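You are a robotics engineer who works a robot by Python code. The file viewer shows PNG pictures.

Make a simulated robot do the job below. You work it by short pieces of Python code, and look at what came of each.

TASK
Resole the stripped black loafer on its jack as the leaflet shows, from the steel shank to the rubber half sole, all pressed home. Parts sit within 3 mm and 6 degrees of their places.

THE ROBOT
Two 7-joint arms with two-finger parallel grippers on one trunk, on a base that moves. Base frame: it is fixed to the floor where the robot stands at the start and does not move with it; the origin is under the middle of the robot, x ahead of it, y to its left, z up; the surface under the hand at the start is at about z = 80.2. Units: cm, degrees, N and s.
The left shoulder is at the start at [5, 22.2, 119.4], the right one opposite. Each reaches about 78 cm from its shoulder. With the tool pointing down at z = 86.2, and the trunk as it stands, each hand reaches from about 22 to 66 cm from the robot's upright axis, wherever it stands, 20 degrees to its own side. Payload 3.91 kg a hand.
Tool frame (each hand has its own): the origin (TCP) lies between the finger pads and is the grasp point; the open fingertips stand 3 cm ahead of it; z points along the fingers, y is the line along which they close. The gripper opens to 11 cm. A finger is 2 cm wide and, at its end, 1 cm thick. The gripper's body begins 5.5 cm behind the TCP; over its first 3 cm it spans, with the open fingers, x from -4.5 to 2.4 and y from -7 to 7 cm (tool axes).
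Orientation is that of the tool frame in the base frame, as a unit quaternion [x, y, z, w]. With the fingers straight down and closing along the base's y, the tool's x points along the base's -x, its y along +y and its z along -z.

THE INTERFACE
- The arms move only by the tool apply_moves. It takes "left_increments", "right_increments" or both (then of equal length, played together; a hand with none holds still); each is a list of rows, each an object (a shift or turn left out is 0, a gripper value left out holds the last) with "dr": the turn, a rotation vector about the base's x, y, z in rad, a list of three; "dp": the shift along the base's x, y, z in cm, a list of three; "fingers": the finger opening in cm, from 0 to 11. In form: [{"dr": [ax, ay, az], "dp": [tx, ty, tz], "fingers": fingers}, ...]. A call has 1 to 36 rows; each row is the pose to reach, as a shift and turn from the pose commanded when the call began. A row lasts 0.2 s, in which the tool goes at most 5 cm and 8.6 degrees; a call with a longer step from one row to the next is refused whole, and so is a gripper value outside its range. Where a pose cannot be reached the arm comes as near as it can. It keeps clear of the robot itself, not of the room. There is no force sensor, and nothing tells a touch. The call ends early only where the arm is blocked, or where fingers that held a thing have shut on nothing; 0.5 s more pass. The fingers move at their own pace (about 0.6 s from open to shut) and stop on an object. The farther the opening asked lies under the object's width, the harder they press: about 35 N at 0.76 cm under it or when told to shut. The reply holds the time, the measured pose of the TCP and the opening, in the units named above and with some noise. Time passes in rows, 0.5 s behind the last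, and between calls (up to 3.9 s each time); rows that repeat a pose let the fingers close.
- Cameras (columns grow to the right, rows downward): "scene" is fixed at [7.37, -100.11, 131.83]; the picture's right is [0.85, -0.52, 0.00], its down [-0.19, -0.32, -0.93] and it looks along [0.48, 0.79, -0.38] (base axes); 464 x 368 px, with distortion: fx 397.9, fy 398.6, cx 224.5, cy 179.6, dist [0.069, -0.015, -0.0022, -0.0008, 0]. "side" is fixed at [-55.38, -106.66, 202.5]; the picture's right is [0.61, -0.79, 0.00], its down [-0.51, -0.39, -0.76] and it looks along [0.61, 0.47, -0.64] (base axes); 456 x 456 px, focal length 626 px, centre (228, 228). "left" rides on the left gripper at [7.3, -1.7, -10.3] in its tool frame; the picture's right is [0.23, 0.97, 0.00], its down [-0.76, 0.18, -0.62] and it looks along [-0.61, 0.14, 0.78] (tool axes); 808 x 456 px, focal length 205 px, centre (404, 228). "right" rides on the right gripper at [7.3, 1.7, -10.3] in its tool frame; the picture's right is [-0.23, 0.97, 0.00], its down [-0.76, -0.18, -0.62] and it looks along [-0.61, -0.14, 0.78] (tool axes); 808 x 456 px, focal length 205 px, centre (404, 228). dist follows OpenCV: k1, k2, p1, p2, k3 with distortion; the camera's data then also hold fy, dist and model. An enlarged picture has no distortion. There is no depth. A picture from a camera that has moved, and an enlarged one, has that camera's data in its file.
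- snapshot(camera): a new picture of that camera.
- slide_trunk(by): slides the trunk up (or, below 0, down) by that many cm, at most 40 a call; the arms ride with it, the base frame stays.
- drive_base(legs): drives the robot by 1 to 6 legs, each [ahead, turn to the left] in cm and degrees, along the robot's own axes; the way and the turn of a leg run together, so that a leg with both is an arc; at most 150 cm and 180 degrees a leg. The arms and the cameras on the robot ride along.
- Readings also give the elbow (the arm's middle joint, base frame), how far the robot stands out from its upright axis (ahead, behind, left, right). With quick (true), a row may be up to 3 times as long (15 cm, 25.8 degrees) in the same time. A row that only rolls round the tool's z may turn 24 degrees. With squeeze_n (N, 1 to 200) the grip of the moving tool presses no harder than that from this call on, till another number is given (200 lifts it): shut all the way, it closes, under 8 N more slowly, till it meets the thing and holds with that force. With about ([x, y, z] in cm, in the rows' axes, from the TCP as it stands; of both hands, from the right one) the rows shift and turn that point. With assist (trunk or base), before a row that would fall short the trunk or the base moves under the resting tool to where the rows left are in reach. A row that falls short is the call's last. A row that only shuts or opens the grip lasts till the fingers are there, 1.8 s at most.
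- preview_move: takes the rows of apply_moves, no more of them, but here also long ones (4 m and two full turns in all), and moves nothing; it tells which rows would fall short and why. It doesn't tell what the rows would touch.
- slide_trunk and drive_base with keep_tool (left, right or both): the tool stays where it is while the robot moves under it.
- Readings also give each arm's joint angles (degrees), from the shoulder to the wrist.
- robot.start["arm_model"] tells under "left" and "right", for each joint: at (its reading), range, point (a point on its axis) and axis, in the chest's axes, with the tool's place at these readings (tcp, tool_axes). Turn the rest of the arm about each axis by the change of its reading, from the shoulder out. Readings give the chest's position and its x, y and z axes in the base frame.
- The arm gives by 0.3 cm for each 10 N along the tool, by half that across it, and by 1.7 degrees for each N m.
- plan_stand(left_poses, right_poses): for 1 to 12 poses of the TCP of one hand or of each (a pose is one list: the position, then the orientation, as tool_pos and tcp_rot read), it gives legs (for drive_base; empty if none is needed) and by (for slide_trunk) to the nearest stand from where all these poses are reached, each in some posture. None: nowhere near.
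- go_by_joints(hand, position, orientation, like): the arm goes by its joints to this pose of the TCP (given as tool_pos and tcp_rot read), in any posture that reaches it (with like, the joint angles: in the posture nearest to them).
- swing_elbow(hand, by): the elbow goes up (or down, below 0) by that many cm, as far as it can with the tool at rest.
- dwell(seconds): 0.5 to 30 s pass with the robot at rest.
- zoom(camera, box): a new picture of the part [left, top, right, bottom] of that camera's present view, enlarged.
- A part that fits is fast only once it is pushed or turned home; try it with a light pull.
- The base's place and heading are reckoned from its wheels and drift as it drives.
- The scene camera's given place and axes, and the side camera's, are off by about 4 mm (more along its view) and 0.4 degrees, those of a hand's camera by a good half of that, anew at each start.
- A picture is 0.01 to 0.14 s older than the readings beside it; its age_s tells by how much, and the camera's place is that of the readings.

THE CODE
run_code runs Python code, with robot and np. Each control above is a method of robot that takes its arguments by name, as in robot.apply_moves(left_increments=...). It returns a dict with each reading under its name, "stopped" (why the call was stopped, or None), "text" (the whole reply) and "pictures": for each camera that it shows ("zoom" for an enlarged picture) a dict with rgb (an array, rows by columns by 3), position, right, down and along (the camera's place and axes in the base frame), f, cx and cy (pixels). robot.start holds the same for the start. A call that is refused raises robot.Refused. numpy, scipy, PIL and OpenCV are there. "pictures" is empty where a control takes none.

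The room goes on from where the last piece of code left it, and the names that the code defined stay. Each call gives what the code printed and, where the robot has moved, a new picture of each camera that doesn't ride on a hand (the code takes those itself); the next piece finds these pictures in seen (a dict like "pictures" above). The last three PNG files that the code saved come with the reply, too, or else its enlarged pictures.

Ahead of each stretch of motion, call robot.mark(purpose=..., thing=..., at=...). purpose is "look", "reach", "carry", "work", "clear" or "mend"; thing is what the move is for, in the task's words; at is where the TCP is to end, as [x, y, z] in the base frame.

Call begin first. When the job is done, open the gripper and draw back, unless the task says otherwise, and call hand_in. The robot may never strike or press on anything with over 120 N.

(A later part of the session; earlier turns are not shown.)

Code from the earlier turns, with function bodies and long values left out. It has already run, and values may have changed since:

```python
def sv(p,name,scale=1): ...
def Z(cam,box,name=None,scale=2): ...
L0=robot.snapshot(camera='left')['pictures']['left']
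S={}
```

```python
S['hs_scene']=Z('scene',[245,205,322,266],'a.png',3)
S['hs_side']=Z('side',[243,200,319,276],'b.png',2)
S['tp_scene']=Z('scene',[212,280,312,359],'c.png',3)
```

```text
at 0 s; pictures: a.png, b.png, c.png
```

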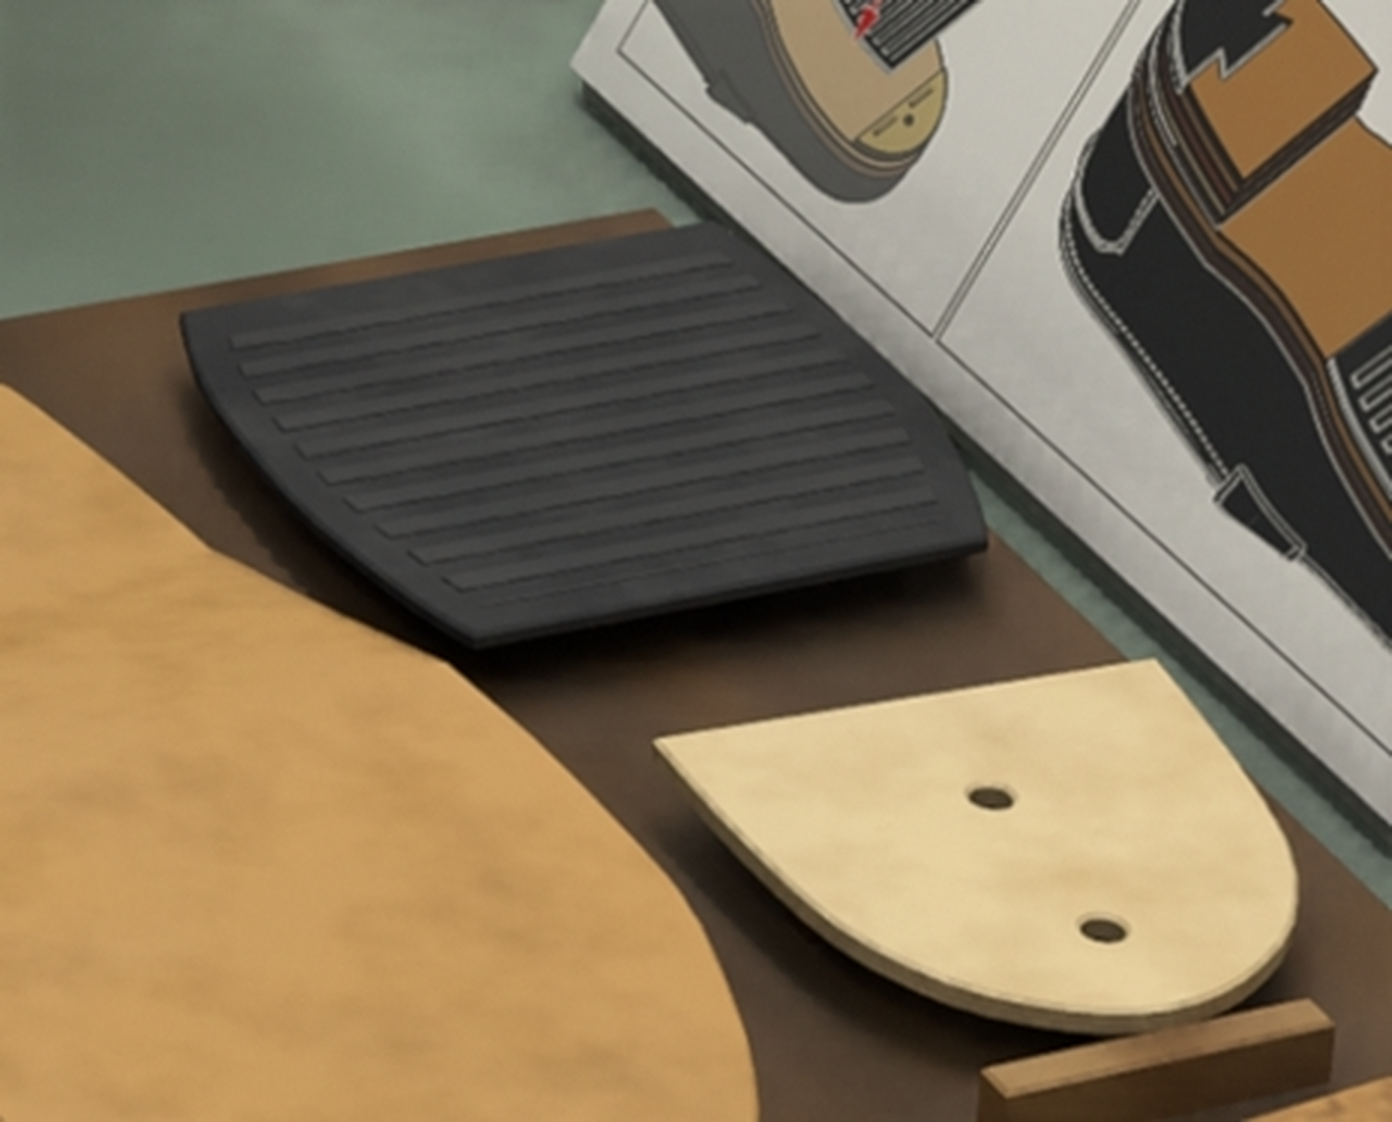

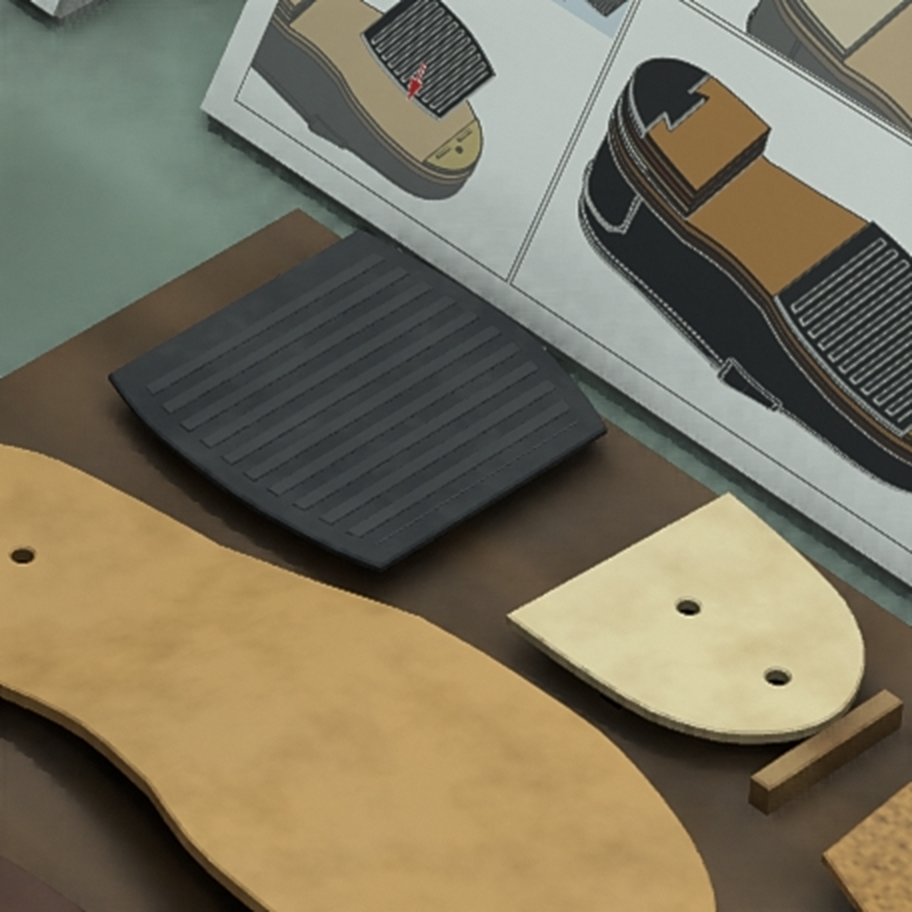

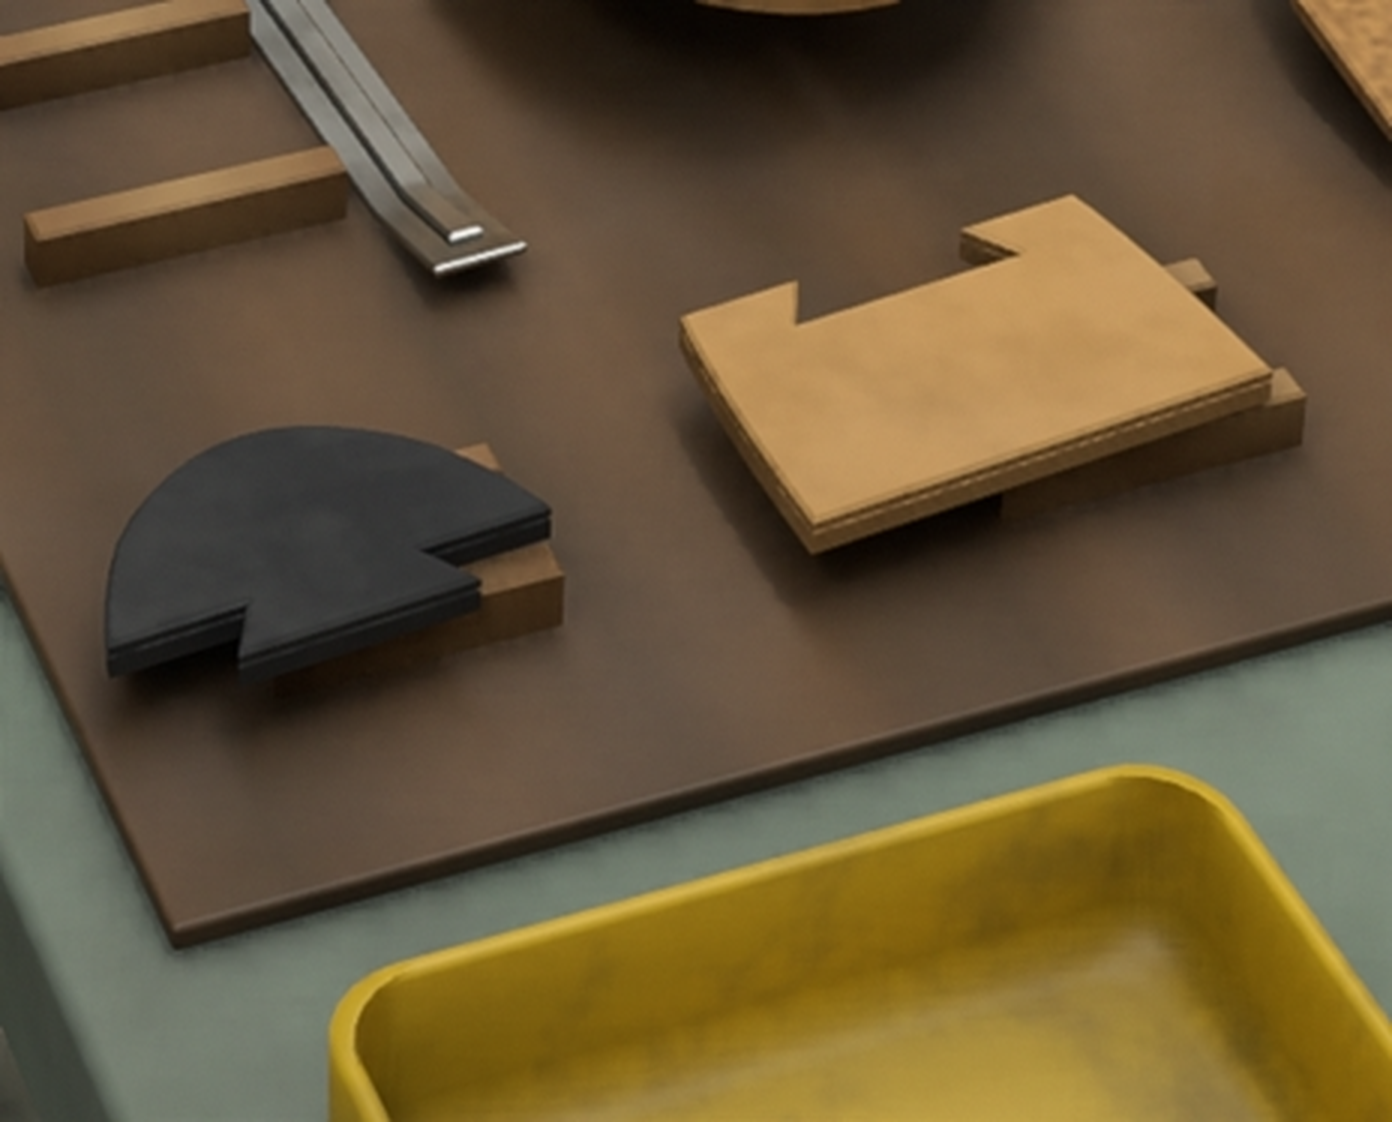

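```python
from scipy.spatial.transform import Rotation as Rot
from scipy.optimize import least_squares
np.set_printoptions(precision=3,suppress=True,linewidth=160)
SC={k:2 for k in S}
for k in ['lo_scene','heel_scene','toe_scene','li_scene','hs_scene','tp_scene']: SC[k]=3
OBS={
'li_scene':dict(dk_h1=(658,583),dk_h2=(722,716),or_h1=(405,207),or_h2=(478,312),os_h1=(1175,122),os_h2=(1263,224),mat_nl=(90,275),dk_cn=(479,882),dk_cf=(1068,780),or_cn=(278,458),or_cf=(790,348)),
'li_side':dict(dk_h1=(537,583),dk_h2=(622,657),or_h1=(234,366),or_h2=(323,429),os_h1=(617,193),os_h2=(706,255),b_nr=(74,191),b_fr=(373,24),mat_nl=(53,443),dk_cn=(566,792),dk_cf=(816,650),or_cn=(284,555),or_cf=(504,409)),
'li_right':dict(dk_h1=(417,384),dk_h2=(273,383),or_h1=(905,342),or_h2=(758,356),os_h1=(767,822),os_h2=(637,830),b_nr=(1248,387),mat_nl=(1016,113),dk_cn=(162,197),dk_cf=(155,551),or_cn=(653,186),or_cf=(639,533)),
'm3_left':dict(dk_h1=(811,451),dk_h2=(654,385),os_h3=(26,624),mat_nl=(1449,471),dk_cn=(538,163),dk_cf=(517,485),or_cn=(1063,380)),
'ck_right':dict(os_h3=(510,293),os_h1=(1486,247),os_h2=(1355,255),cr_h1=(758,635),cr_h2=(872,638),mat_fr=(157,766),mat_fl=(1521,730),ck_nn=(227,538),ck_nf=(272,686),ck_wn=(548,523),ck_wf=(583,694),hs_rn=(1103,488),hs_rf=(1092,730),hs_ln=(1477,475),hs_lf=(1437,747),
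   lt_bn=(61,71),lt_bf=(149,349),lt_kn=(243,68),lt_kf=(310,317),lt_no=(262,143),lt_ni=(224,128),lt_fi=(264,270),lt_fo=(293,247),cr_cn=(972,527),cr_cf=(956,748)),
'ck_side':dict(os_h3=(133,512),cr_h1=(301,224),cr_h2=(211,153),ck_nn=(666,636),ck_wn=(347,405),ck_wf=(494,283),cr_cn=(28,162),cr_cf=(252,38),lt_kn=(156,815),lt_kf=(338,661),lt_bf=(500,749)),
'ck_scene':dict(cr_h1=(349,139),cr_h2=(273,48),ck_nn=(638,698),ck_wn=(299,318),ck_wf=(560,237)),
'm2_left':dict(os_h3=(629,383),cr_h1=(927,768),mat_fr=(269,657),sk_bn=(530,15),sk_bf=(541,71),sk_sn=(941,141),sk_sf=(945,193),ck_nn=(356,481),ck_nf=(401,631),ck_wn=(692,596),ck_wf=(724,756),lt_bf=(241,275),lt_kn=(367,65),lt_kf=(438,317),lt_ni=(344,111),lt_fi=(385,255),lt_fo=(420,247),lt_no=(390,141)),
'lo_left':dict(p1t=(618,449),p2t=(578,571),p1b=(638,388),p2b=(597,509),sr_hr=(556,521),sr_hl=(634,546),sr_tr=(437,848),sr_tl=(511,870),cr_br=(326,837),b_nr=(596,86),b_nl=(845,182),mat_fl=(182,705),tp_h=(1110,361),tp_n=(1209,265)),
'lo_right':dict(p1t=(871,330),p2t=(813,484),p1b=(818,294),p2b=(766,445),tp_n=(1030,111),sr_hr=(718,477)),
'heel_scene':dict(p1t=(278,382),p2t=(484,356),p1b=(283,515),p2b=(488,488),sr_hl=(521,467),sr_hr=(547,503),sr_tl=(1054,305),sr_tr=(1089,337),tp_h=(399,1009),tp_n=(166,1020)),
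'lo_side':dict(sr_tl=(470,306),sr_tr=(513,334),cr_bl=(446,262),cr_br=(592,364),cr_fl=(738,129),b_fl=(410,746),b_fr=(566,864),b_nl=(112,905)),
'toe_scene':dict(cr_bl=(423,446),cr_br=(540,560),cr_fl=(985,392)),
'lo_scene':dict(b_nl=(236,992),b_fl=(643,931),b_fr=(731,1044),b_nr=(306,1110)),
'sh_right':dict(mat_nr=(43,203),sk_bn=(541,548),sk_bf=(553,606),sk_sn=(904,509),sk_sf=(910,568),rt_n=(181,231),rt_f=(269,531),rt_no=(165,307),rt_fo=(214,470),rt_ni=(207,326),rt_fi=(244,446),be1_a=(636,525),be1_b=(660,524),be2_a=(812,519),be2_b=(838,518)),
'm1_left':dict(mat_nr=(119,91),rt_n=(268,206),rt_f=(380,570),rt_no=(242,277),rt_fo=(304,474),rt_ni=(301,322),rt_fi=(348,465),lt_bn=(331,696),be1_a=(884,760),be1_b=(916,770),be2_a=(1102,843),be2_b=(1135,853)),
'tp_scene':dict(mat_nr=(176,930),lt_bn=(814,525),lt_bf=(1270,373),lt_kn=(682,319),lt_kf=(1072,195),lt_no=(797,282),lt_ni=(797,324),lt_fi=(1020,253),lt_fo=(962,231),rt_n=(109,651),rt_f=(549,509),rt_no=(240,656),rt_fo=(480,580),rt_ni=(248,602),rt_fi=(419,549)),
'hs_scene':dict(mat_fl=(656,208),hs_rn=(476,637),hs_rf=(987,538),hs_ln=(181,315),hs_lf=(727,222),cr_cn=(654,740),cr_cf=(1155,659)),
'hs_side':dict(mat_fl=(299,208),hs_rn=(381,567),hs_rf=(606,428),hs_ln=(109,375),hs_lf=(362,230)),
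'sh_scene':dict(sk_bn=(597,473),sk_bf=(677,452),sk_sn=(394,208),sk_sf=(465,191),be1_a=(517,383),be1_b=(505,363),be2_a=(432,243),be2_b=(420,225)),
'sh_side':dict(sk_bn=(603,431),sk_bf=(649,398),sk_sn=(309,240),sk_sf=(355,208),rt_n=(576,760),rt_f=(783,584),rt_no=(656,741),rt_fo=(767,646),rt_ni=(642,704),rt_fi=(722,637),be1_a=(510,376),be1_b=(490,361),be2_a=(376,268),be2_b=(357,255)),
}
def camR(p): 
    M=np.array([p['right'],p['down'],p['along']]).T
    U,_,Vt=np.linalg.svd(M); return U@Vt
CAM0={}
for c in ['scene','side','left','right']:
    ps=[S[k] for k in S if k.endswith(c)]
    CAM0[c]=(np.mean([p['position'] for p in ps],0),Rot.from_matrix([camR(p) for p in ps]).mean().as_matrix())
    print(c,np.std([p['position'] for p in ps],0),np.std([p['along'] for p in ps],0))
def nrm(p,uv,s): return np.array([(uv[0]/s-p['cx'])/p['f'],(uv[1]/s-p['cy'])/p['f']])
def tri(rays):
    A=np.zeros((3,3));b=np.zeros(3)
    for o,d in rays:
        d=d/np.linalg.norm(d);M=np.eye(3)-np.outer(d,d);A+=M;b+=M@o
    return np.linalg.solve(A,b)
ob=[]
for k,d in OBS.items():
    c=k.split('_')[1]
    for n,uv in d.items(): ob.append((c,n,nrm(S[k],(uv[0]+.5,uv[1]+.5),SC[k]),S[k]['f'],k))
names=sorted({o[1] for o in ob}); cams=list(CAM0)
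P0={n:tri([(CAM0[c][0],CAM0[c][1]@np.r_[x,1]) for c,m,x,f,k in ob if m==n]) for n in names}
def unpack(v):
    C={c:(CAM0[c][0]+v[6*i:6*i+3],Rot.from_rotvec(v[6*i+3:6*i+6]).as_matrix()@CAM0[c][1]) for i,c in enumerate(cams)}
    P={n:v[24+3*i:27+3*i] for i,n in enumerate(names)}
    return C,P
def res(v):
    C,P=unpack(v);r=[]
    for c,n,x,f,k in ob:
        q=C[c][1].T@(P[n]-C[c][0]); r+=list((q[:2]/q[2]-x)*f/0.6)
    for i,c in enumerate(cams):
        sp,sr=(0.35,0.3) if i<2 else (0.15,0.15)
        r+=list(v[6*i:6*i+3]/sp)+list(v[6*i+3:6*i+6]/np.radians(sr))
    return np.array(r)
v0=np.r_[np.zeros(24),np.concatenate([P0[n] for n in names])]
sol=least_squares(res,v0,loss='soft_l1')
C,P=unpack(sol.x)
r=res(sol.x)
print('rms',np.sqrt(np.mean(r[:-24]**2))*0.6)
for i,c in enumerate(cams): print(c,sol.x[6*i:6*i+3],np.degrees(sol.x[6*i+3:6*i+6]))
for i,o in enumerate(ob):
    if np.hypot(*r[2*i:2*i+2])>2: print('out',o[4],o[1],r[2*i:2*i+2]*.6)
for n in names: print(n,P[n])
```

```text
scene [0. 0. 0.] [0. 0. 0.]
side [0. 0. 0.] [0. 0. 0.]
left [0. 0. 0.] [0. 0. 0.]
right [0. 0. 0.] [0. 0. 0.]
rms 0.3193598978908517
scene [-0.119 -0.302  0.178] [-0.34  -0.167  0.186]
side [0.241 0.064 0.139] [ 0.182 -0.129  0.113]
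left [-0.14  -0.052  0.023] [ 0.069  0.139 -0.047]
right [ 0.106  0.094 -0.087] [ 0.029 -0.304 -0.125]
out m2_left ck_nn [ 0.185 -1.198]
out heel_scene tp_n [ 1.221 -1.195]
out hs_scene hs_lf [-1.01   0.913]
b_fl [58.704 -9.645 82.083]
b_fr [ 57.402 -15.749  82.151]
b_nl [49.265 -7.815 82.135]
b_nr [ 48.044 -13.871  82.126]
be1_a [ 43.054 -46.267  81.755]
be1_b [ 43.155 -45.727  81.743]
be2_a [ 43.833 -42.42   81.758]
be2_b [ 43.945 -41.855  81.713]
ck_nf [ 61.836 -57.987  81.434]
ck_nn [ 57.105 -57.453  81.269]
ck_wf [ 63.078 -49.29   82.896]
ck_wn [ 57.758 -48.648  82.743]
cr_bl [ 59.736 -10.431  96.945]
cr_br [ 58.584 -15.828  96.962]
cr_cf [ 67.649 -39.907  82.271]
cr_cn [ 60.688 -38.086  82.242]
cr_fl [ 68.601 -12.604  96.96 ]
cr_h1 [ 62.758 -44.348  82.222]
cr_h2 [ 63.529 -41.375  82.277]
dk_cf [ 46.126 -37.504  82.122]
dk_cn [ 39.051 -35.741  82.122]
dk_h1 [ 43.882 -31.227  82.206]
dk_h2 [ 43.154 -34.228  82.195]
hs_lf [ 70.973 -26.858  81.977]
hs_ln [ 62.269 -25.188  82.063]
hs_rf [ 68.034 -36.128  82.115]
hs_rn [ 60.457 -34.594  82.058]
lt_bf [ 50.914 -56.796  82.381]
lt_bn [ 43.932 -55.997  82.328]
lt_fi [ 49.573 -53.217  82.403]
lt_fo [ 49.214 -52.377  82.339]
lt_kf [ 51.016 -52.6    82.386]
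lt_kn [ 44.806 -51.896  82.324]
lt_ni [ 46.049 -52.81   82.366]
lt_no [ 46.594 -52.09   82.337]
mat_fl [ 71.754 -24.363  80.919]
mat_fr [ 64.015 -62.423  80.967]
mat_nl [ 41.81  -18.339  80.832]
mat_nr [ 34.145 -56.375  80.835]
or_cf [ 48.226 -26.914  82.096]
or_cn [ 41.138 -25.941  82.107]
or_h1 [ 45.401 -21.037  82.21 ]
or_h2 [ 44.976 -24.085  82.206]
os_h1 [ 55.775 -24.611  82.353]
os_h2 [ 55.273 -27.672  82.348]
os_h3 [ 50.831 -47.287  83.924]
p1b [ 46.73  -10.593  95.395]
p1t [ 46.721 -10.61   97.395]
p2b [ 49.771 -11.116  95.434]
p2t [ 49.762 -11.123  97.401]
rt_f [ 41.167 -54.02   82.34 ]
rt_fi [ 39.317 -53.796  82.33 ]
rt_fo [ 39.655 -54.645  82.339]
rt_n [ 35.046 -53.279  82.277]
rt_ni [ 36.903 -53.52   82.355]
rt_no [ 36.352 -54.232  82.31 ]
sk_bf [ 44.436 -48.754  81.54 ]
sk_bn [ 43.099 -48.536  81.548]
sk_sf [ 45.6   -40.668  81.056]
sk_sn [ 44.283 -40.457  81.054]
sr_hl [ 50.66  -10.361  95.311]
sr_hr [ 50.344 -11.906  95.327]
sr_tl [ 58.783 -11.983  96.908]
sr_tr [ 58.469 -13.547  96.918]
tp_h [52.864 -0.516 82.172]
tp_n [49.537  1.309 82.091]
at 0 s; pictures: none, as the robot has not moved
```

```python
S['g_scene']=Z('scene',[120,25,197,86],'a.png',3); SC['g_scene']=3
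S['g_side']=Z('side',[195,125,271,201],'b.png',2); SC['g_side']=2
c=Z('side',[0,200,256,456],'c.png',2)
def rayp(p,uv,s=1,pose=None):
    o,Rm=(p['position'],camR(p)) if pose is None else pose
    return o,Rm@np.r_[nrm(p,(uv[0]+.5,uv[1]+.5),s),1]
def onz(ray,z):
    o,d=ray; return o+d*(z-o[2])/d[2]
for n,uv in dict(leg=(768,232),st1=(888,280),st2=(980,290),st3=(870,368)).items(): print(n,onz(rayp(L0,uv,2),0))
for n,uv in dict(w1=(780,85),w2=(930,130)).items(): print(n,onz(rayp(L0,uv,2),8))
print('seat',tri([rayp(L0,(952,372),2),rayp(robot.start['pictures']['side'],(109,258))]))
```

```text
leg [ 45.169 -12.101   0.   ]
st1 [49.682 25.921  0.   ]
st2 [45.931 54.789  0.   ]
st3 [78.962 30.017  0.   ]
w1 [ 14.031 -14.137   8.   ]
w2 [13.682 21.869  8.   ]
seat [61.055 42.588 32.193]
at 0 s; pictures: a.png, b.png, c.png
```

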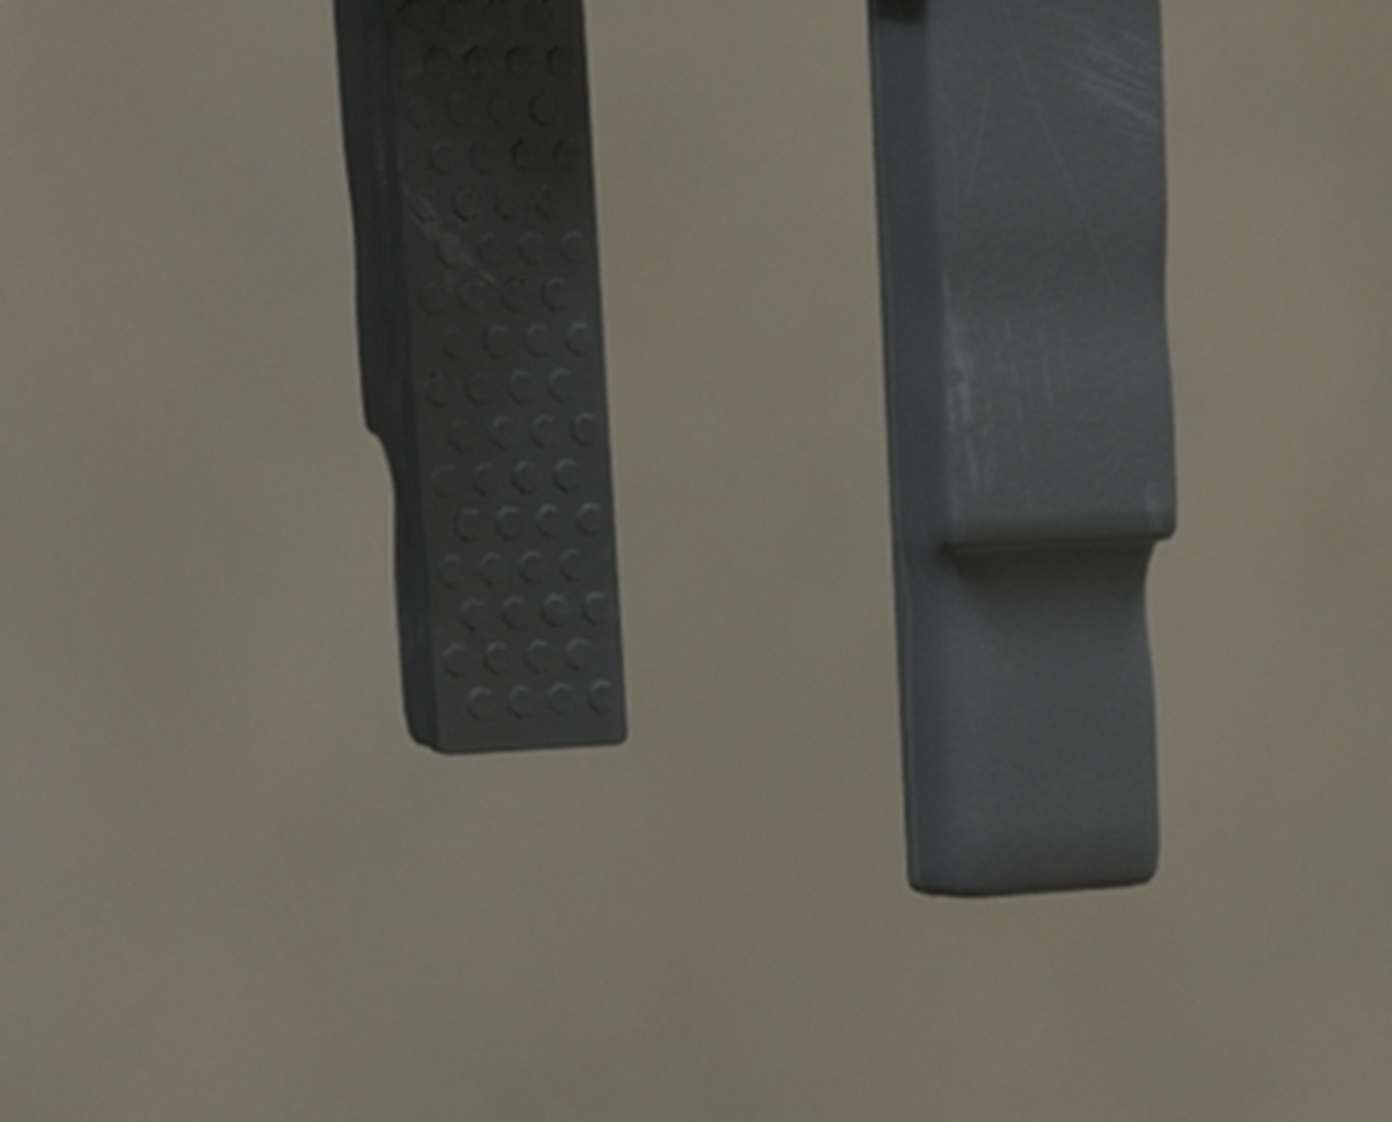

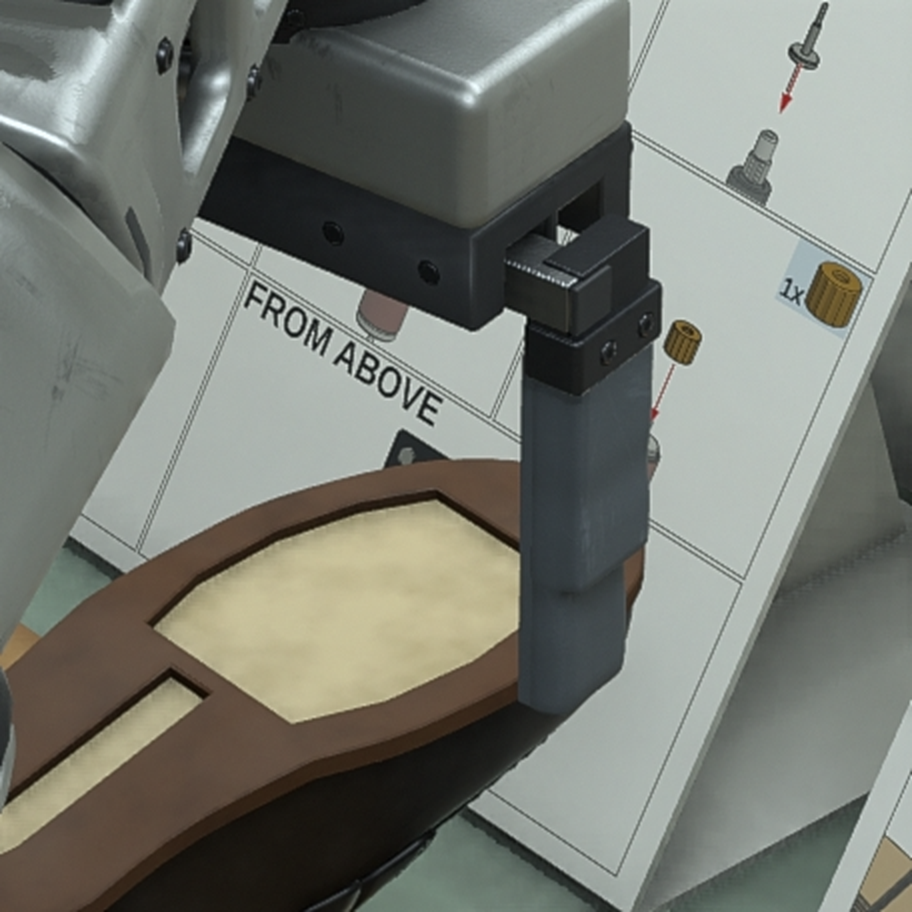

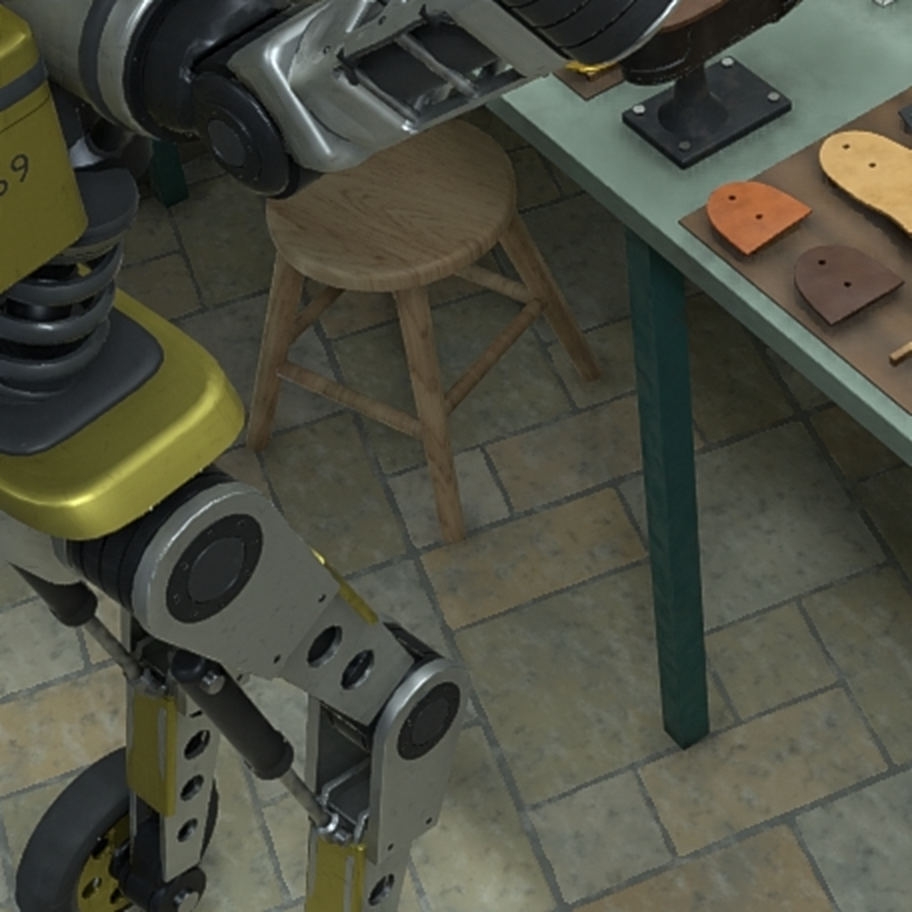

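```python
S['f1_right']=Z('right',[260,165,395,241],'a.png'); SC['f1_right']=2
S['f2_right']=Z('right',[430,140,565,216],'b.png'); SC['f2_right']=2
def Rtool(yaw,pitch=0,roll=0):
    # yaw: heading of tool -x (deg); pitch: nose (heading) up; roll about heading
    return (Rot.from_euler('z',yaw,degrees=True)*Rot.from_euler('y',-pitch,degrees=True)*Rot.from_euler('x',roll,degrees=True)*Rot.from_quat([0,1,0,0]))
def pose(p,R): return [float(a) for a in list(p)+list(R.as_quat())]
toe=onz(rayp(S['toe_scene'],(1139,431),3,C['scene']),96.95); print('toe peg',toe, onz(rayp(S['toe_scene'],(1108,488),3,C['scene']),96.95))
KP=[pose([44.4,-44.2,83.9],Rtool(81.7)),pose([55.3,-12,99.2],Rtool(-11.4,14)),pose([60,-53,84.8],Rtool(-96.5,-9.5)),pose([63.5,-14,100],Rtool(-11.4)),
 pose([53,-37,85],Rtool(-101)),pose([43,-34,84],Rtool(-104)),pose([63.5,-41,84],Rtool(75)),pose([38,-53,84],Rtool(-97)),pose([53,0,84],Rtool(-101)),pose([70,-15,100.5],Rtool(-11.4)),pose([65.5,-30.5,84],Rtool(-101)),pose([48,-11,99],Rtool(-11.4))]
r=robot.plan_stand(right_poses=KP); print(r['text'])
```

```text
toe peg [ 69.587 -15.346  96.95 ] [ 67.613 -17.313  96.95 ]
legs: [[0.0, -63.4], [16.77, 0.0], [0.0, 93.4]]
by: 0.0
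at 0 s; pictures: scene, side, a.png, b.png
```

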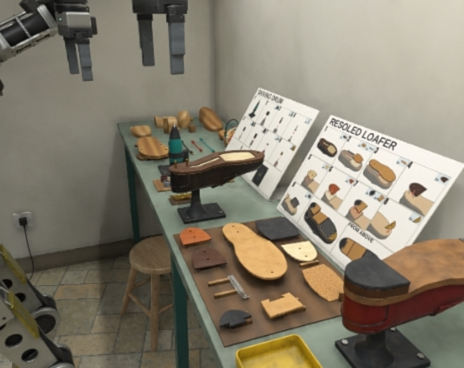

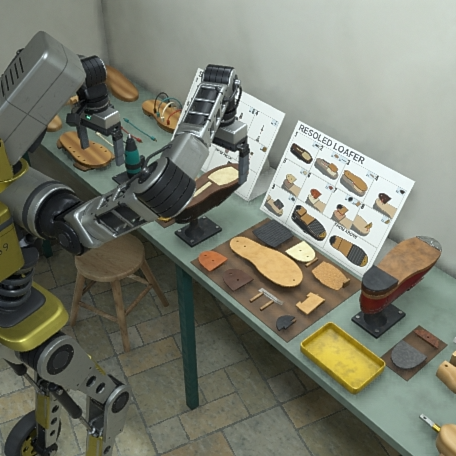

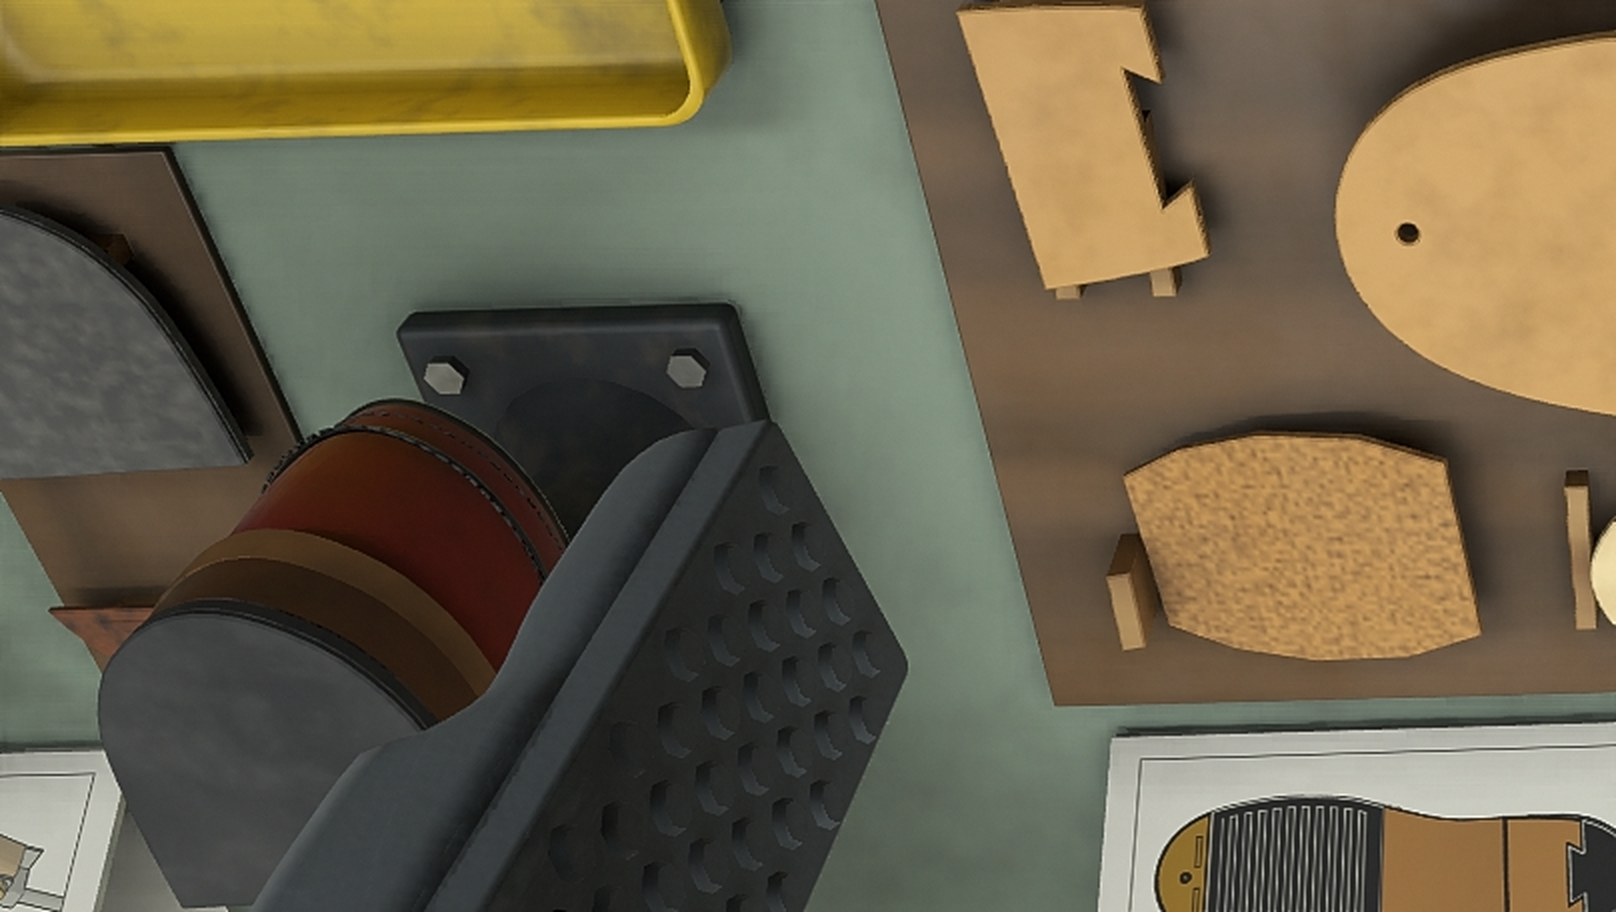

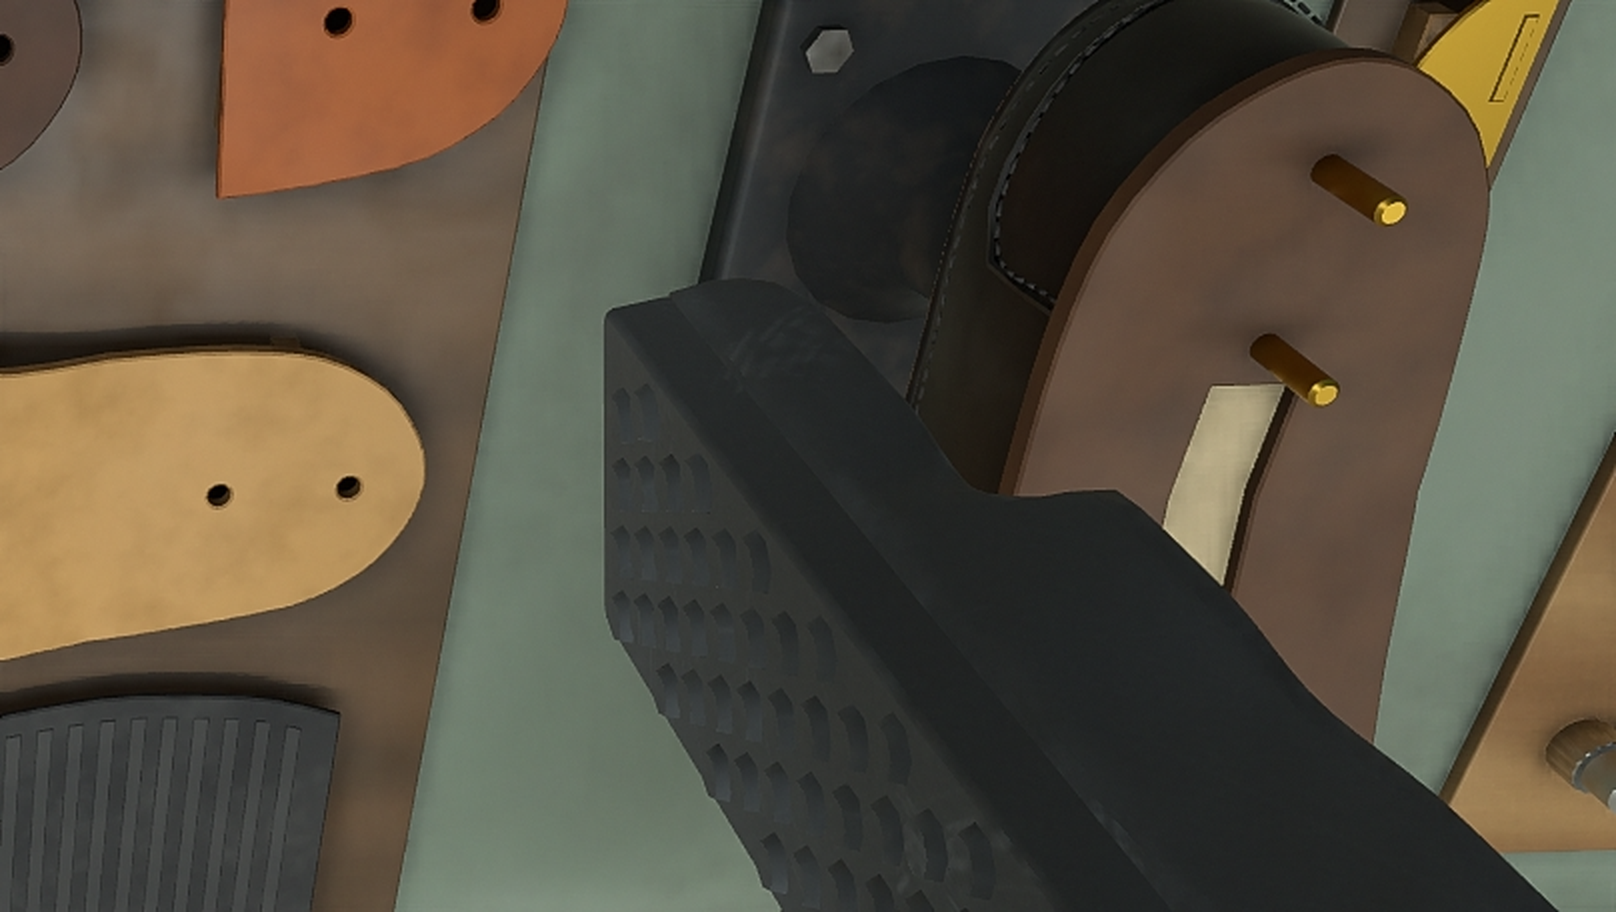

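```python
AM=robot.start['arm_model']
def fk(hand,q,full=False):
    m=AM[hand]; R=np.eye(3); t=np.zeros(3); pts=[]
    for i in range(7):
        a=np.array(m['axis'][i]);a/=np.linalg.norm(a);p=np.array(m['point'][i])
        pts.append(R@p+t)
        th=np.radians(q[i]-m['at'][i]); K=np.array([[0,-a[2],a[1]],[a[2],0,-a[0]],[-a[1],a[0],0]])
        Ri=np.eye(3)+np.sin(th)*K+(1-np.cos(th))*K@K
        t=t+R@(p-Ri@p); R=R@Ri
    pos=R@np.array(m['tcp'])+t; Rt=R@np.array(m['tool_axes']).T
    return (pos,Rt,pts) if full else (pos,Rt)
def ik(hand,p,R,q0,chest,w=0.02):
    cp,cy=chest; Rc=Rot.from_euler('z',cy,degrees=True).as_matrix()
    pl=Rc.T@(np.array(p)-cp); Rl=Rc.T@R.as_matrix()
    rg=np.array(AM[hand]['range']); mid=rg.mean(1); hw=(rg[:,1]-rg[:,0])/2
    def f(q):
        a,b=fk(hand,q)
        return np.r_[a-pl,Rot.from_matrix(b@Rl.T).as_rotvec()*30,w*10*((q-mid)/hw)**3]
    s=least_squares(f,np.clip(q0,rg[:,0]+.1,rg[:,1]-.1),bounds=(rg[:,0],rg[:,1]))
    e=f(s.x); el=Rc@fk(hand,s.x,True)[2][3]+cp
    return s.x,np.linalg.norm(e[:6]),el
q0=np.array(AM['right']['at'])
nm='shank shankP cork corkP outs dark cream rtop toepl toeP half heel'.split()
for st in [(12,0,0),(14,0,0),(13,-1,-10),(12,1,10),(7.5,-15,30)]:
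    print(st)
    for n,k in zip(nm,KP):
        q,e,el=ik('right',k[:3],Rot.from_quat(k[3:]),q0,(np.array([st[0],st[1],119.48]),st[2]))
        print('  ',n,np.round(q),round(e,2),np.round(el))
```

```text
(12, 0, 0)
   shank [ 24.  85. -53. 105.  77. -64. -60.] 0.0 [ 20. -52. 116.]
   shankP [-66. 147.  59. 115.  87. -65.  91.] 0.93 [ 41. -37. 129.]
   cork [-66. 132.   2.  66. 164. -44.  64.] 5.06 [ 36. -44. 126.]
   corkP [-66. 147.  56.  92. 110. -67.  61.] 4.12 [ 41. -37. 129.]
   outs [-65. 131.  19.  97. 107. -39. 130.] 0.0 [ 36. -44. 126.]
   dark [-60. 120.  14. 120.  77. -40. 159.] 0.0 [ 31. -48. 125.]
   cream [-66. 147.   6.  77. 149. -35. -79.] 4.59 [ 41. -38. 128.]
   rtop [ 18.  99. -61. 100.  93. -47.  99.] 0.0 [ 17. -52. 123.]
   toepl [-66. 147.  44. 117.  98. -41. 172.] 16.27 [ 41. -37. 129.]
   toeP [-66. 147.  55.  84. 113. -65.  53.] 7.48 [ 41. -37. 129.]
   half [-66. 147.  20.  85. 127. -37. 123.] 6.45 [ 41. -38. 128.]
   heel [-66. 147.  60. 120. 100. -67.  91.] 0.2 [ 41. -37. 129.]
(14, 0, 0)
   shank [ 16.  89. -49. 109.  77. -60. -59.] 0.0 [ 21. -52. 118.]
   shankP [-66. 147.  59. 118.  85. -66.  95.] 0.42 [ 43. -37. 129.]
   cork [ 57.  60. -66.  47.  91. -77.  79.] 0.0 [ 33. -47. 111.]
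   corkP [-66. 147.  57.  95. 109. -67.  64.] 3.01 [ 43. -37. 129.]
   outs [-63. 129.  17. 101. 103. -38. 134.] 0.0 [ 37. -45. 127.]
   dark [-59. 115.  12. 123.  71. -43. 161.] 0.01 [ 31. -49. 125.]
   cream [-66. 147.   4.  79. 150. -33. -79.] 3.4 [ 43. -38. 128.]
   rtop [ 19. 102. -66. 103.  94. -43.  99.] 0.0 [ 18. -52. 124.]
   toepl [-66. 147.  44. 118.  98. -41. 172.] 15.94 [ 43. -37. 129.]
   toeP [-66. 147.  56.  86. 112. -66.  55.] 6.17 [ 43. -37. 129.]
   half [-66. 147.  19.  87. 126. -36. 124.] 5.24 [ 43. -38. 128.]
   heel [-65. 147.  60. 124. 100. -66.  95.] 0.01 [ 43. -37. 130.]
(13, -1, -10)
   shank [-65. 128.  17. 101. 100. -37. -58.] 0.0 [ 28. -50. 126.]
   shankP [-66. 147.  63. 117.  87. -61.  84.] 6.94 [ 35. -42. 129.]
   cork [-66. 145.   5.  70. 164. -41.  68.] 7.44 [ 34. -44. 128.]
   corkP [-66. 147.  62. 100. 107. -63.  61.] 10.77 [ 35. -42. 129.]
   outs [-66. 147.  20.  95. 117. -35. 126.] 1.78 [ 35. -43. 128.]
   dark [-66. 140.  19. 115.  85. -33. 160.] 0.01 [ 33. -46. 127.]
   cream [-66. 147.  21.  82. 129. -38. -66.] 8.44 [ 35. -43. 128.]
   rtop [ 25.  84. -52.  99.  80. -65. 102.] 0.0 [ 12. -53. 116.]
   toepl [-66. 147.  49. 123.  93. -41. 172.] 21.64 [ 35. -43. 129.]
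   toeP [-66. 147.  61.  93. 109. -61.  54.] 14.18 [ 35. -42. 129.]
   half [-66. 147.  31.  91. 115. -39. 129.] 11.5 [ 35. -43. 128.]
   heel [-66. 147.  64. 122. 101. -64.  84.] 5.92 [ 35. -42. 129.]
(12, 1, 10)
   shank [-39.  53.  33. 108.  59. -88. -76.] 0.0 [ 16. -46. 105.]
   shankP [-54. 138.  44. 123.  87. -60.  97.] 0.0 [ 43. -35. 132.]
   cork [ 42.  70. -53.  46.  95. -76.  76.] 0.0 [ 34. -46. 112.]
   corkP [-61. 141.  46.  93. 113. -66.  62.] 0.0 [ 45. -33. 130.]
   outs [-50. 112.   5. 103.  97. -42. 132.] 0.0 [ 35. -45. 125.]
   dark [ 27.  96. -68. 124.  68. -54. 151.] 0.0 [ 26. -49. 121.]
   cream [-66. 135.   0.  75. 151. -35. -83.] 1.45 [ 44. -37. 126.]
   rtop [ 27. 110. -85. 100. 107. -33.  89.] 0.0 [ 22. -49. 127.]
   toepl [-66. 147.  38. 113. 103. -40. 172.] 10.95 [ 47. -31. 128.]
   toeP [-66. 147.  47.  74. 119. -69.  49.] 0.28 [ 47. -31. 129.]
   half [-66. 147.   4.  82. 149. -31. 108.] 2.05 [ 47. -32. 128.]
   heel [-53. 137.  44. 129. 101. -60.  94.] 0.0 [ 43. -36. 132.]
(7.5, -15, 30)
   shank [ 10. 109. -69. 127.  66. -33. -16.] 0.0 [ 37. -57. 128.]
   shankP [-57. 141.  46. 115.  90. -65. 111.] 0.0 [ 50. -37. 131.]
   cork [ 35.  98. -77.  82. 118. -48.  98.] 0.0 [ 37. -58. 121.]
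   corkP [-60. 139.  43.  90. 115. -66.  76.] 0.0 [ 50. -37. 130.]
   outs [ 22.  92. -57. 117.  75. -59. 160.] 0.0 [ 39. -57. 119.]
   dark [-58. 147. -22. 134. 164.  18. 111.] 1.49 [ 50. -35. 131.]
   cream [ 32.  81. -56.  89.  83. -66. -39.] 0.0 [ 41. -55. 115.]
   rtop [-28. 121. -69. 124. 126.  11. 102.] 0.0 [ 42. -51. 131.]
   toepl [-66. 147.  35. 102. 117. -38. 172.] 12.55 [ 51. -33. 128.]
   toeP [-66. 142.  45.  71. 119. -70.  62.] 0.0 [ 51. -35. 128.]
   half [-66. 137.   8.  86. 132. -33. 136.] 0.02 [ 51. -39. 127.]
   heel [-57. 141.  48. 120. 104. -61. 110.] 0.0 [ 50. -36. 132.]
at 0 s; pictures: none, as the robot has not moved
```

```python
seed=np.array([40,60,-55,90,70,-70,20.])
for st in [(12,0,0),(14,0,0)]:
    print(st)
    for n,k in zip(nm,KP):
        q,e,el=ik('right',k[:3],Rot.from_quat(k[3:]),seed,(np.array([st[0],st[1],119.48]),st[2]))
        print('  ',n,np.round(q),round(e,2),np.round(el))
# fingertips in the tool frame, by the given and by the refined camera
T0=np.array(robot.start['right_tool_pos']);R0t=Rot.from_quat(robot.start['right_tcp_rot'])
for lab,ps in (('given',CAM0['right']),('BA',C['right'])):
    print(lab,'cam in tool',R0t.inv().apply(ps[0]-T0))
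    for k,uv in [('f1_right',(773,418)),('f1_right',(910,664)),('f2_right',(604,312)),('f2_right',(606,620))]:
        o,d=rayp(S[k],uv,2,ps); o=R0t.inv().apply(o-T0); d=R0t.inv().apply(d)
        print('  ',onz((o,d),3.0))
for a,b in [(('f2_right',(604,312)),(438,755)),(('f2_right',(606,620)),(628,743)),(('f1_right',(773,418)),(908,889))]:
    p=tri([rayp(S[a[0]],a[1],2,C['right']),rayp(S['g_scene'],b,3,C['scene'])]); print(R0t.inv().apply(p-T0))
```

```text
(12, 0, 0)
   shank [ 24.  85. -53. 105.  77. -64. -60.] 0.0 [ 20. -52. 116.]
   shankP [  95.   36. -100.  113.   77.  -82.   90.] 0.0 [ 42. -38. 121.]
   cork [ 60.  54. -65.  37.  89. -79.  75.] 0.0 [ 34. -45. 111.]
   corkP [ 94.  29. -97.  81.  94. -85.  62.] 0.0 [ 44. -35. 121.]
   outs [ 51.  67. -70.  97.  74. -76. 130.] 0.0 [ 28. -49. 112.]
   dark [ 11.  73. -36. 120.  63. -77. 144.] 0.0 [ 20. -50. 110.]
   cream [ 64.  50. -77.  60.  79. -75. -65.] 0.0 [ 36. -44. 111.]
   rtop [ 18.  99. -61. 100.  93. -47.  99.] 0.0 [ 17. -52. 123.]
   toepl [  46.    9.  -65.   87.   45. -100.  165.] 0.0 [ 39. -25. 100.]
   toeP [ 92.  20. -94.  56.  93. -88.  48.] 0.0 [ 46. -30. 120.]
   half [ 65.  40. -78.  64.  75. -78. 124.] 0.0 [ 39. -40. 110.]
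   heel [  97.   38. -100.  119.   91.  -82.   93.] 0.0 [ 42. -39. 122.]
(14, 0, 0)
   shank [ 16.  89. -49. 109.  77. -60. -59.] 0.0 [ 21. -52. 118.]
   shankP [  96.   37. -100.  118.   77.  -82.   93.] 0.0 [ 44. -39. 122.]
   cork [ 57.  60. -66.  47.  91. -77.  79.] 0.0 [ 33. -47. 111.]
   corkP [ 95.  32. -98.  87.  94. -85.  66.] 0.0 [ 45. -36. 121.]
   outs [ 47.  70. -67. 101.  73. -75. 132.] 0.0 [ 28. -50. 112.]
   dark [ -0.  75. -28. 123.  61. -76. 144.] 0.0 [ 21. -51. 111.]
   cream [ 62.  54. -77.  67.  79. -75. -62.] 0.0 [ 36. -45. 111.]
   rtop [ 19. 102. -66. 103.  94. -43.  99.] 0.0 [ 18. -52. 124.]
   toepl [  42.    9.  -63.   91.   42. -103.  166.] 0.0 [ 40. -25.  98.]
   toeP [ 93.  24. -95.  65.  94. -87.  52.] 0.0 [ 47. -32. 121.]
   half [ 64.  44. -78.  71.  74. -78. 128.] 0.0 [ 40. -41. 110.]
   heel [  97.   38. -101.  124.   91.  -82.   96.] 0.0 [ 43. -39. 122.]
given cam in tool [  7.314   1.805 -10.41 ]
   [ 0.922 -5.824  3.   ]
   [-1.057 -5.802  3.   ]
   [0.979 5.632 3.   ]
   [-1.018  5.647  3.   ]
BA cam in tool [  7.207   1.9   -10.323]
   [ 0.789 -5.704  3.   ]
   [-1.188 -5.693  3.   ]
   [0.818 5.705 3.   ]
   [-1.178  5.718  3.   ]
[0.982 5.62  2.694]
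[-0.983  5.63   2.692]
[ 0.939 -5.525  2.684]
at 0 s; pictures: none, as the robot has not moved
```

```python
robot.mark(purpose='reach',thing='steel shank',at=[47,-36,126.2])
r=robot.drive_base(legs=[[13,0]]); print(r['text'])
last=r
for i in range(3):
    s=robot.snapshot(camera='right'); print(s['text'], s['pictures']['right']['position'])
print(s.keys())
```

```text
clock: 1.6
left_tool_pos: [39.91, -4.63, 121.32]
left_tcp_rot: [0.001, 1.0, 0.0, -0.001]
left_width: 11.0
left_joint angles: [113.7, 4.5, -70.9, 99.7, -62.2, 104.9, -77.0]
left_elbow: [44.56, 22.49, 131.81]
right_tool_pos: [46.37, -36.15, 126.13]
right_tcp_rot: [0.001, 1.0, 0.0, 0.0]
right_width: 10.98
right_joint angles: [-1.6, 128.6, 23.2, 98.8, 132.1, -100.5, 21.7]
right_elbow: [19.86, -44.88, 138.31]
trunk travel left (down, up): [-43.6, 4.6]
robot x, y, heading: [12.49, 0.09, -0.1]
stands out: [38.6, 29.3, 29.3, 52.2]
chest position: [12.4, -0.02, 119.4]
chest axes: [[1.0, -0.003, -0.0005], [0.003, 1.0, 0.0], [0.0005, 0.0, 1.0]]
taken [ 38.93 -34.27 136.63]
taken [ 38.93 -34.27 136.63]
taken [ 38.93 -34.27 136.63]
dict_keys(['stopped', 'text', 'taken', 'pictures'])
at 2 s; pictures: scene, side
```

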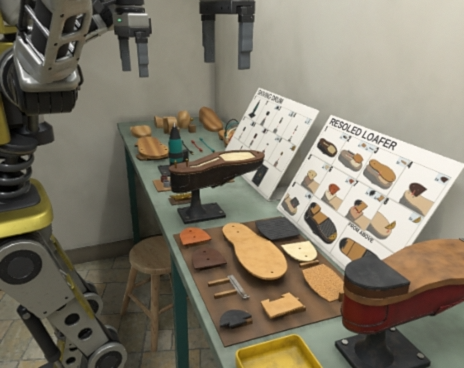

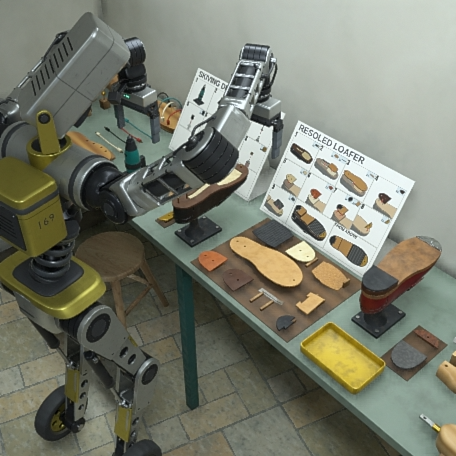

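```python
def proj(p,X,pose=None):
    o,Rm=(p['position'],camR(p)) if pose is None else pose
    q=(np.atleast_2d(X)-o)@Rm
    return np.c_[q[:,0]/q[:,2]*p['f']+p['cx'],q[:,1]/q[:,2]*p['f']+p['cy']]
def ZP(cam,X,mag=6,name=None,scale=2):
    full=robot.snapshot(camera=cam)['pictures'][cam]
    H,W=full['rgb'].shape[:2]
    u,v=proj(full,X).mean(0); w,h=W/mag,H/mag
    l=min(max(u-w/2,0),W-w); t=min(max(v-h/2,0),H-h)
    return Z(cam,[float(l),float(t),float(l+w),float(t+h)],name,scale)
S['a_right2']=ZP('right',[45,-46,82],5,'a.png');S['b_right2']=ZP('right',[47,-18,88],4,'b.png');S['a_left2']=ZP('left',[48,-8,90],4,'c.png')
```

```text
at 2 s; pictures: a.png, b.png, c.png
```

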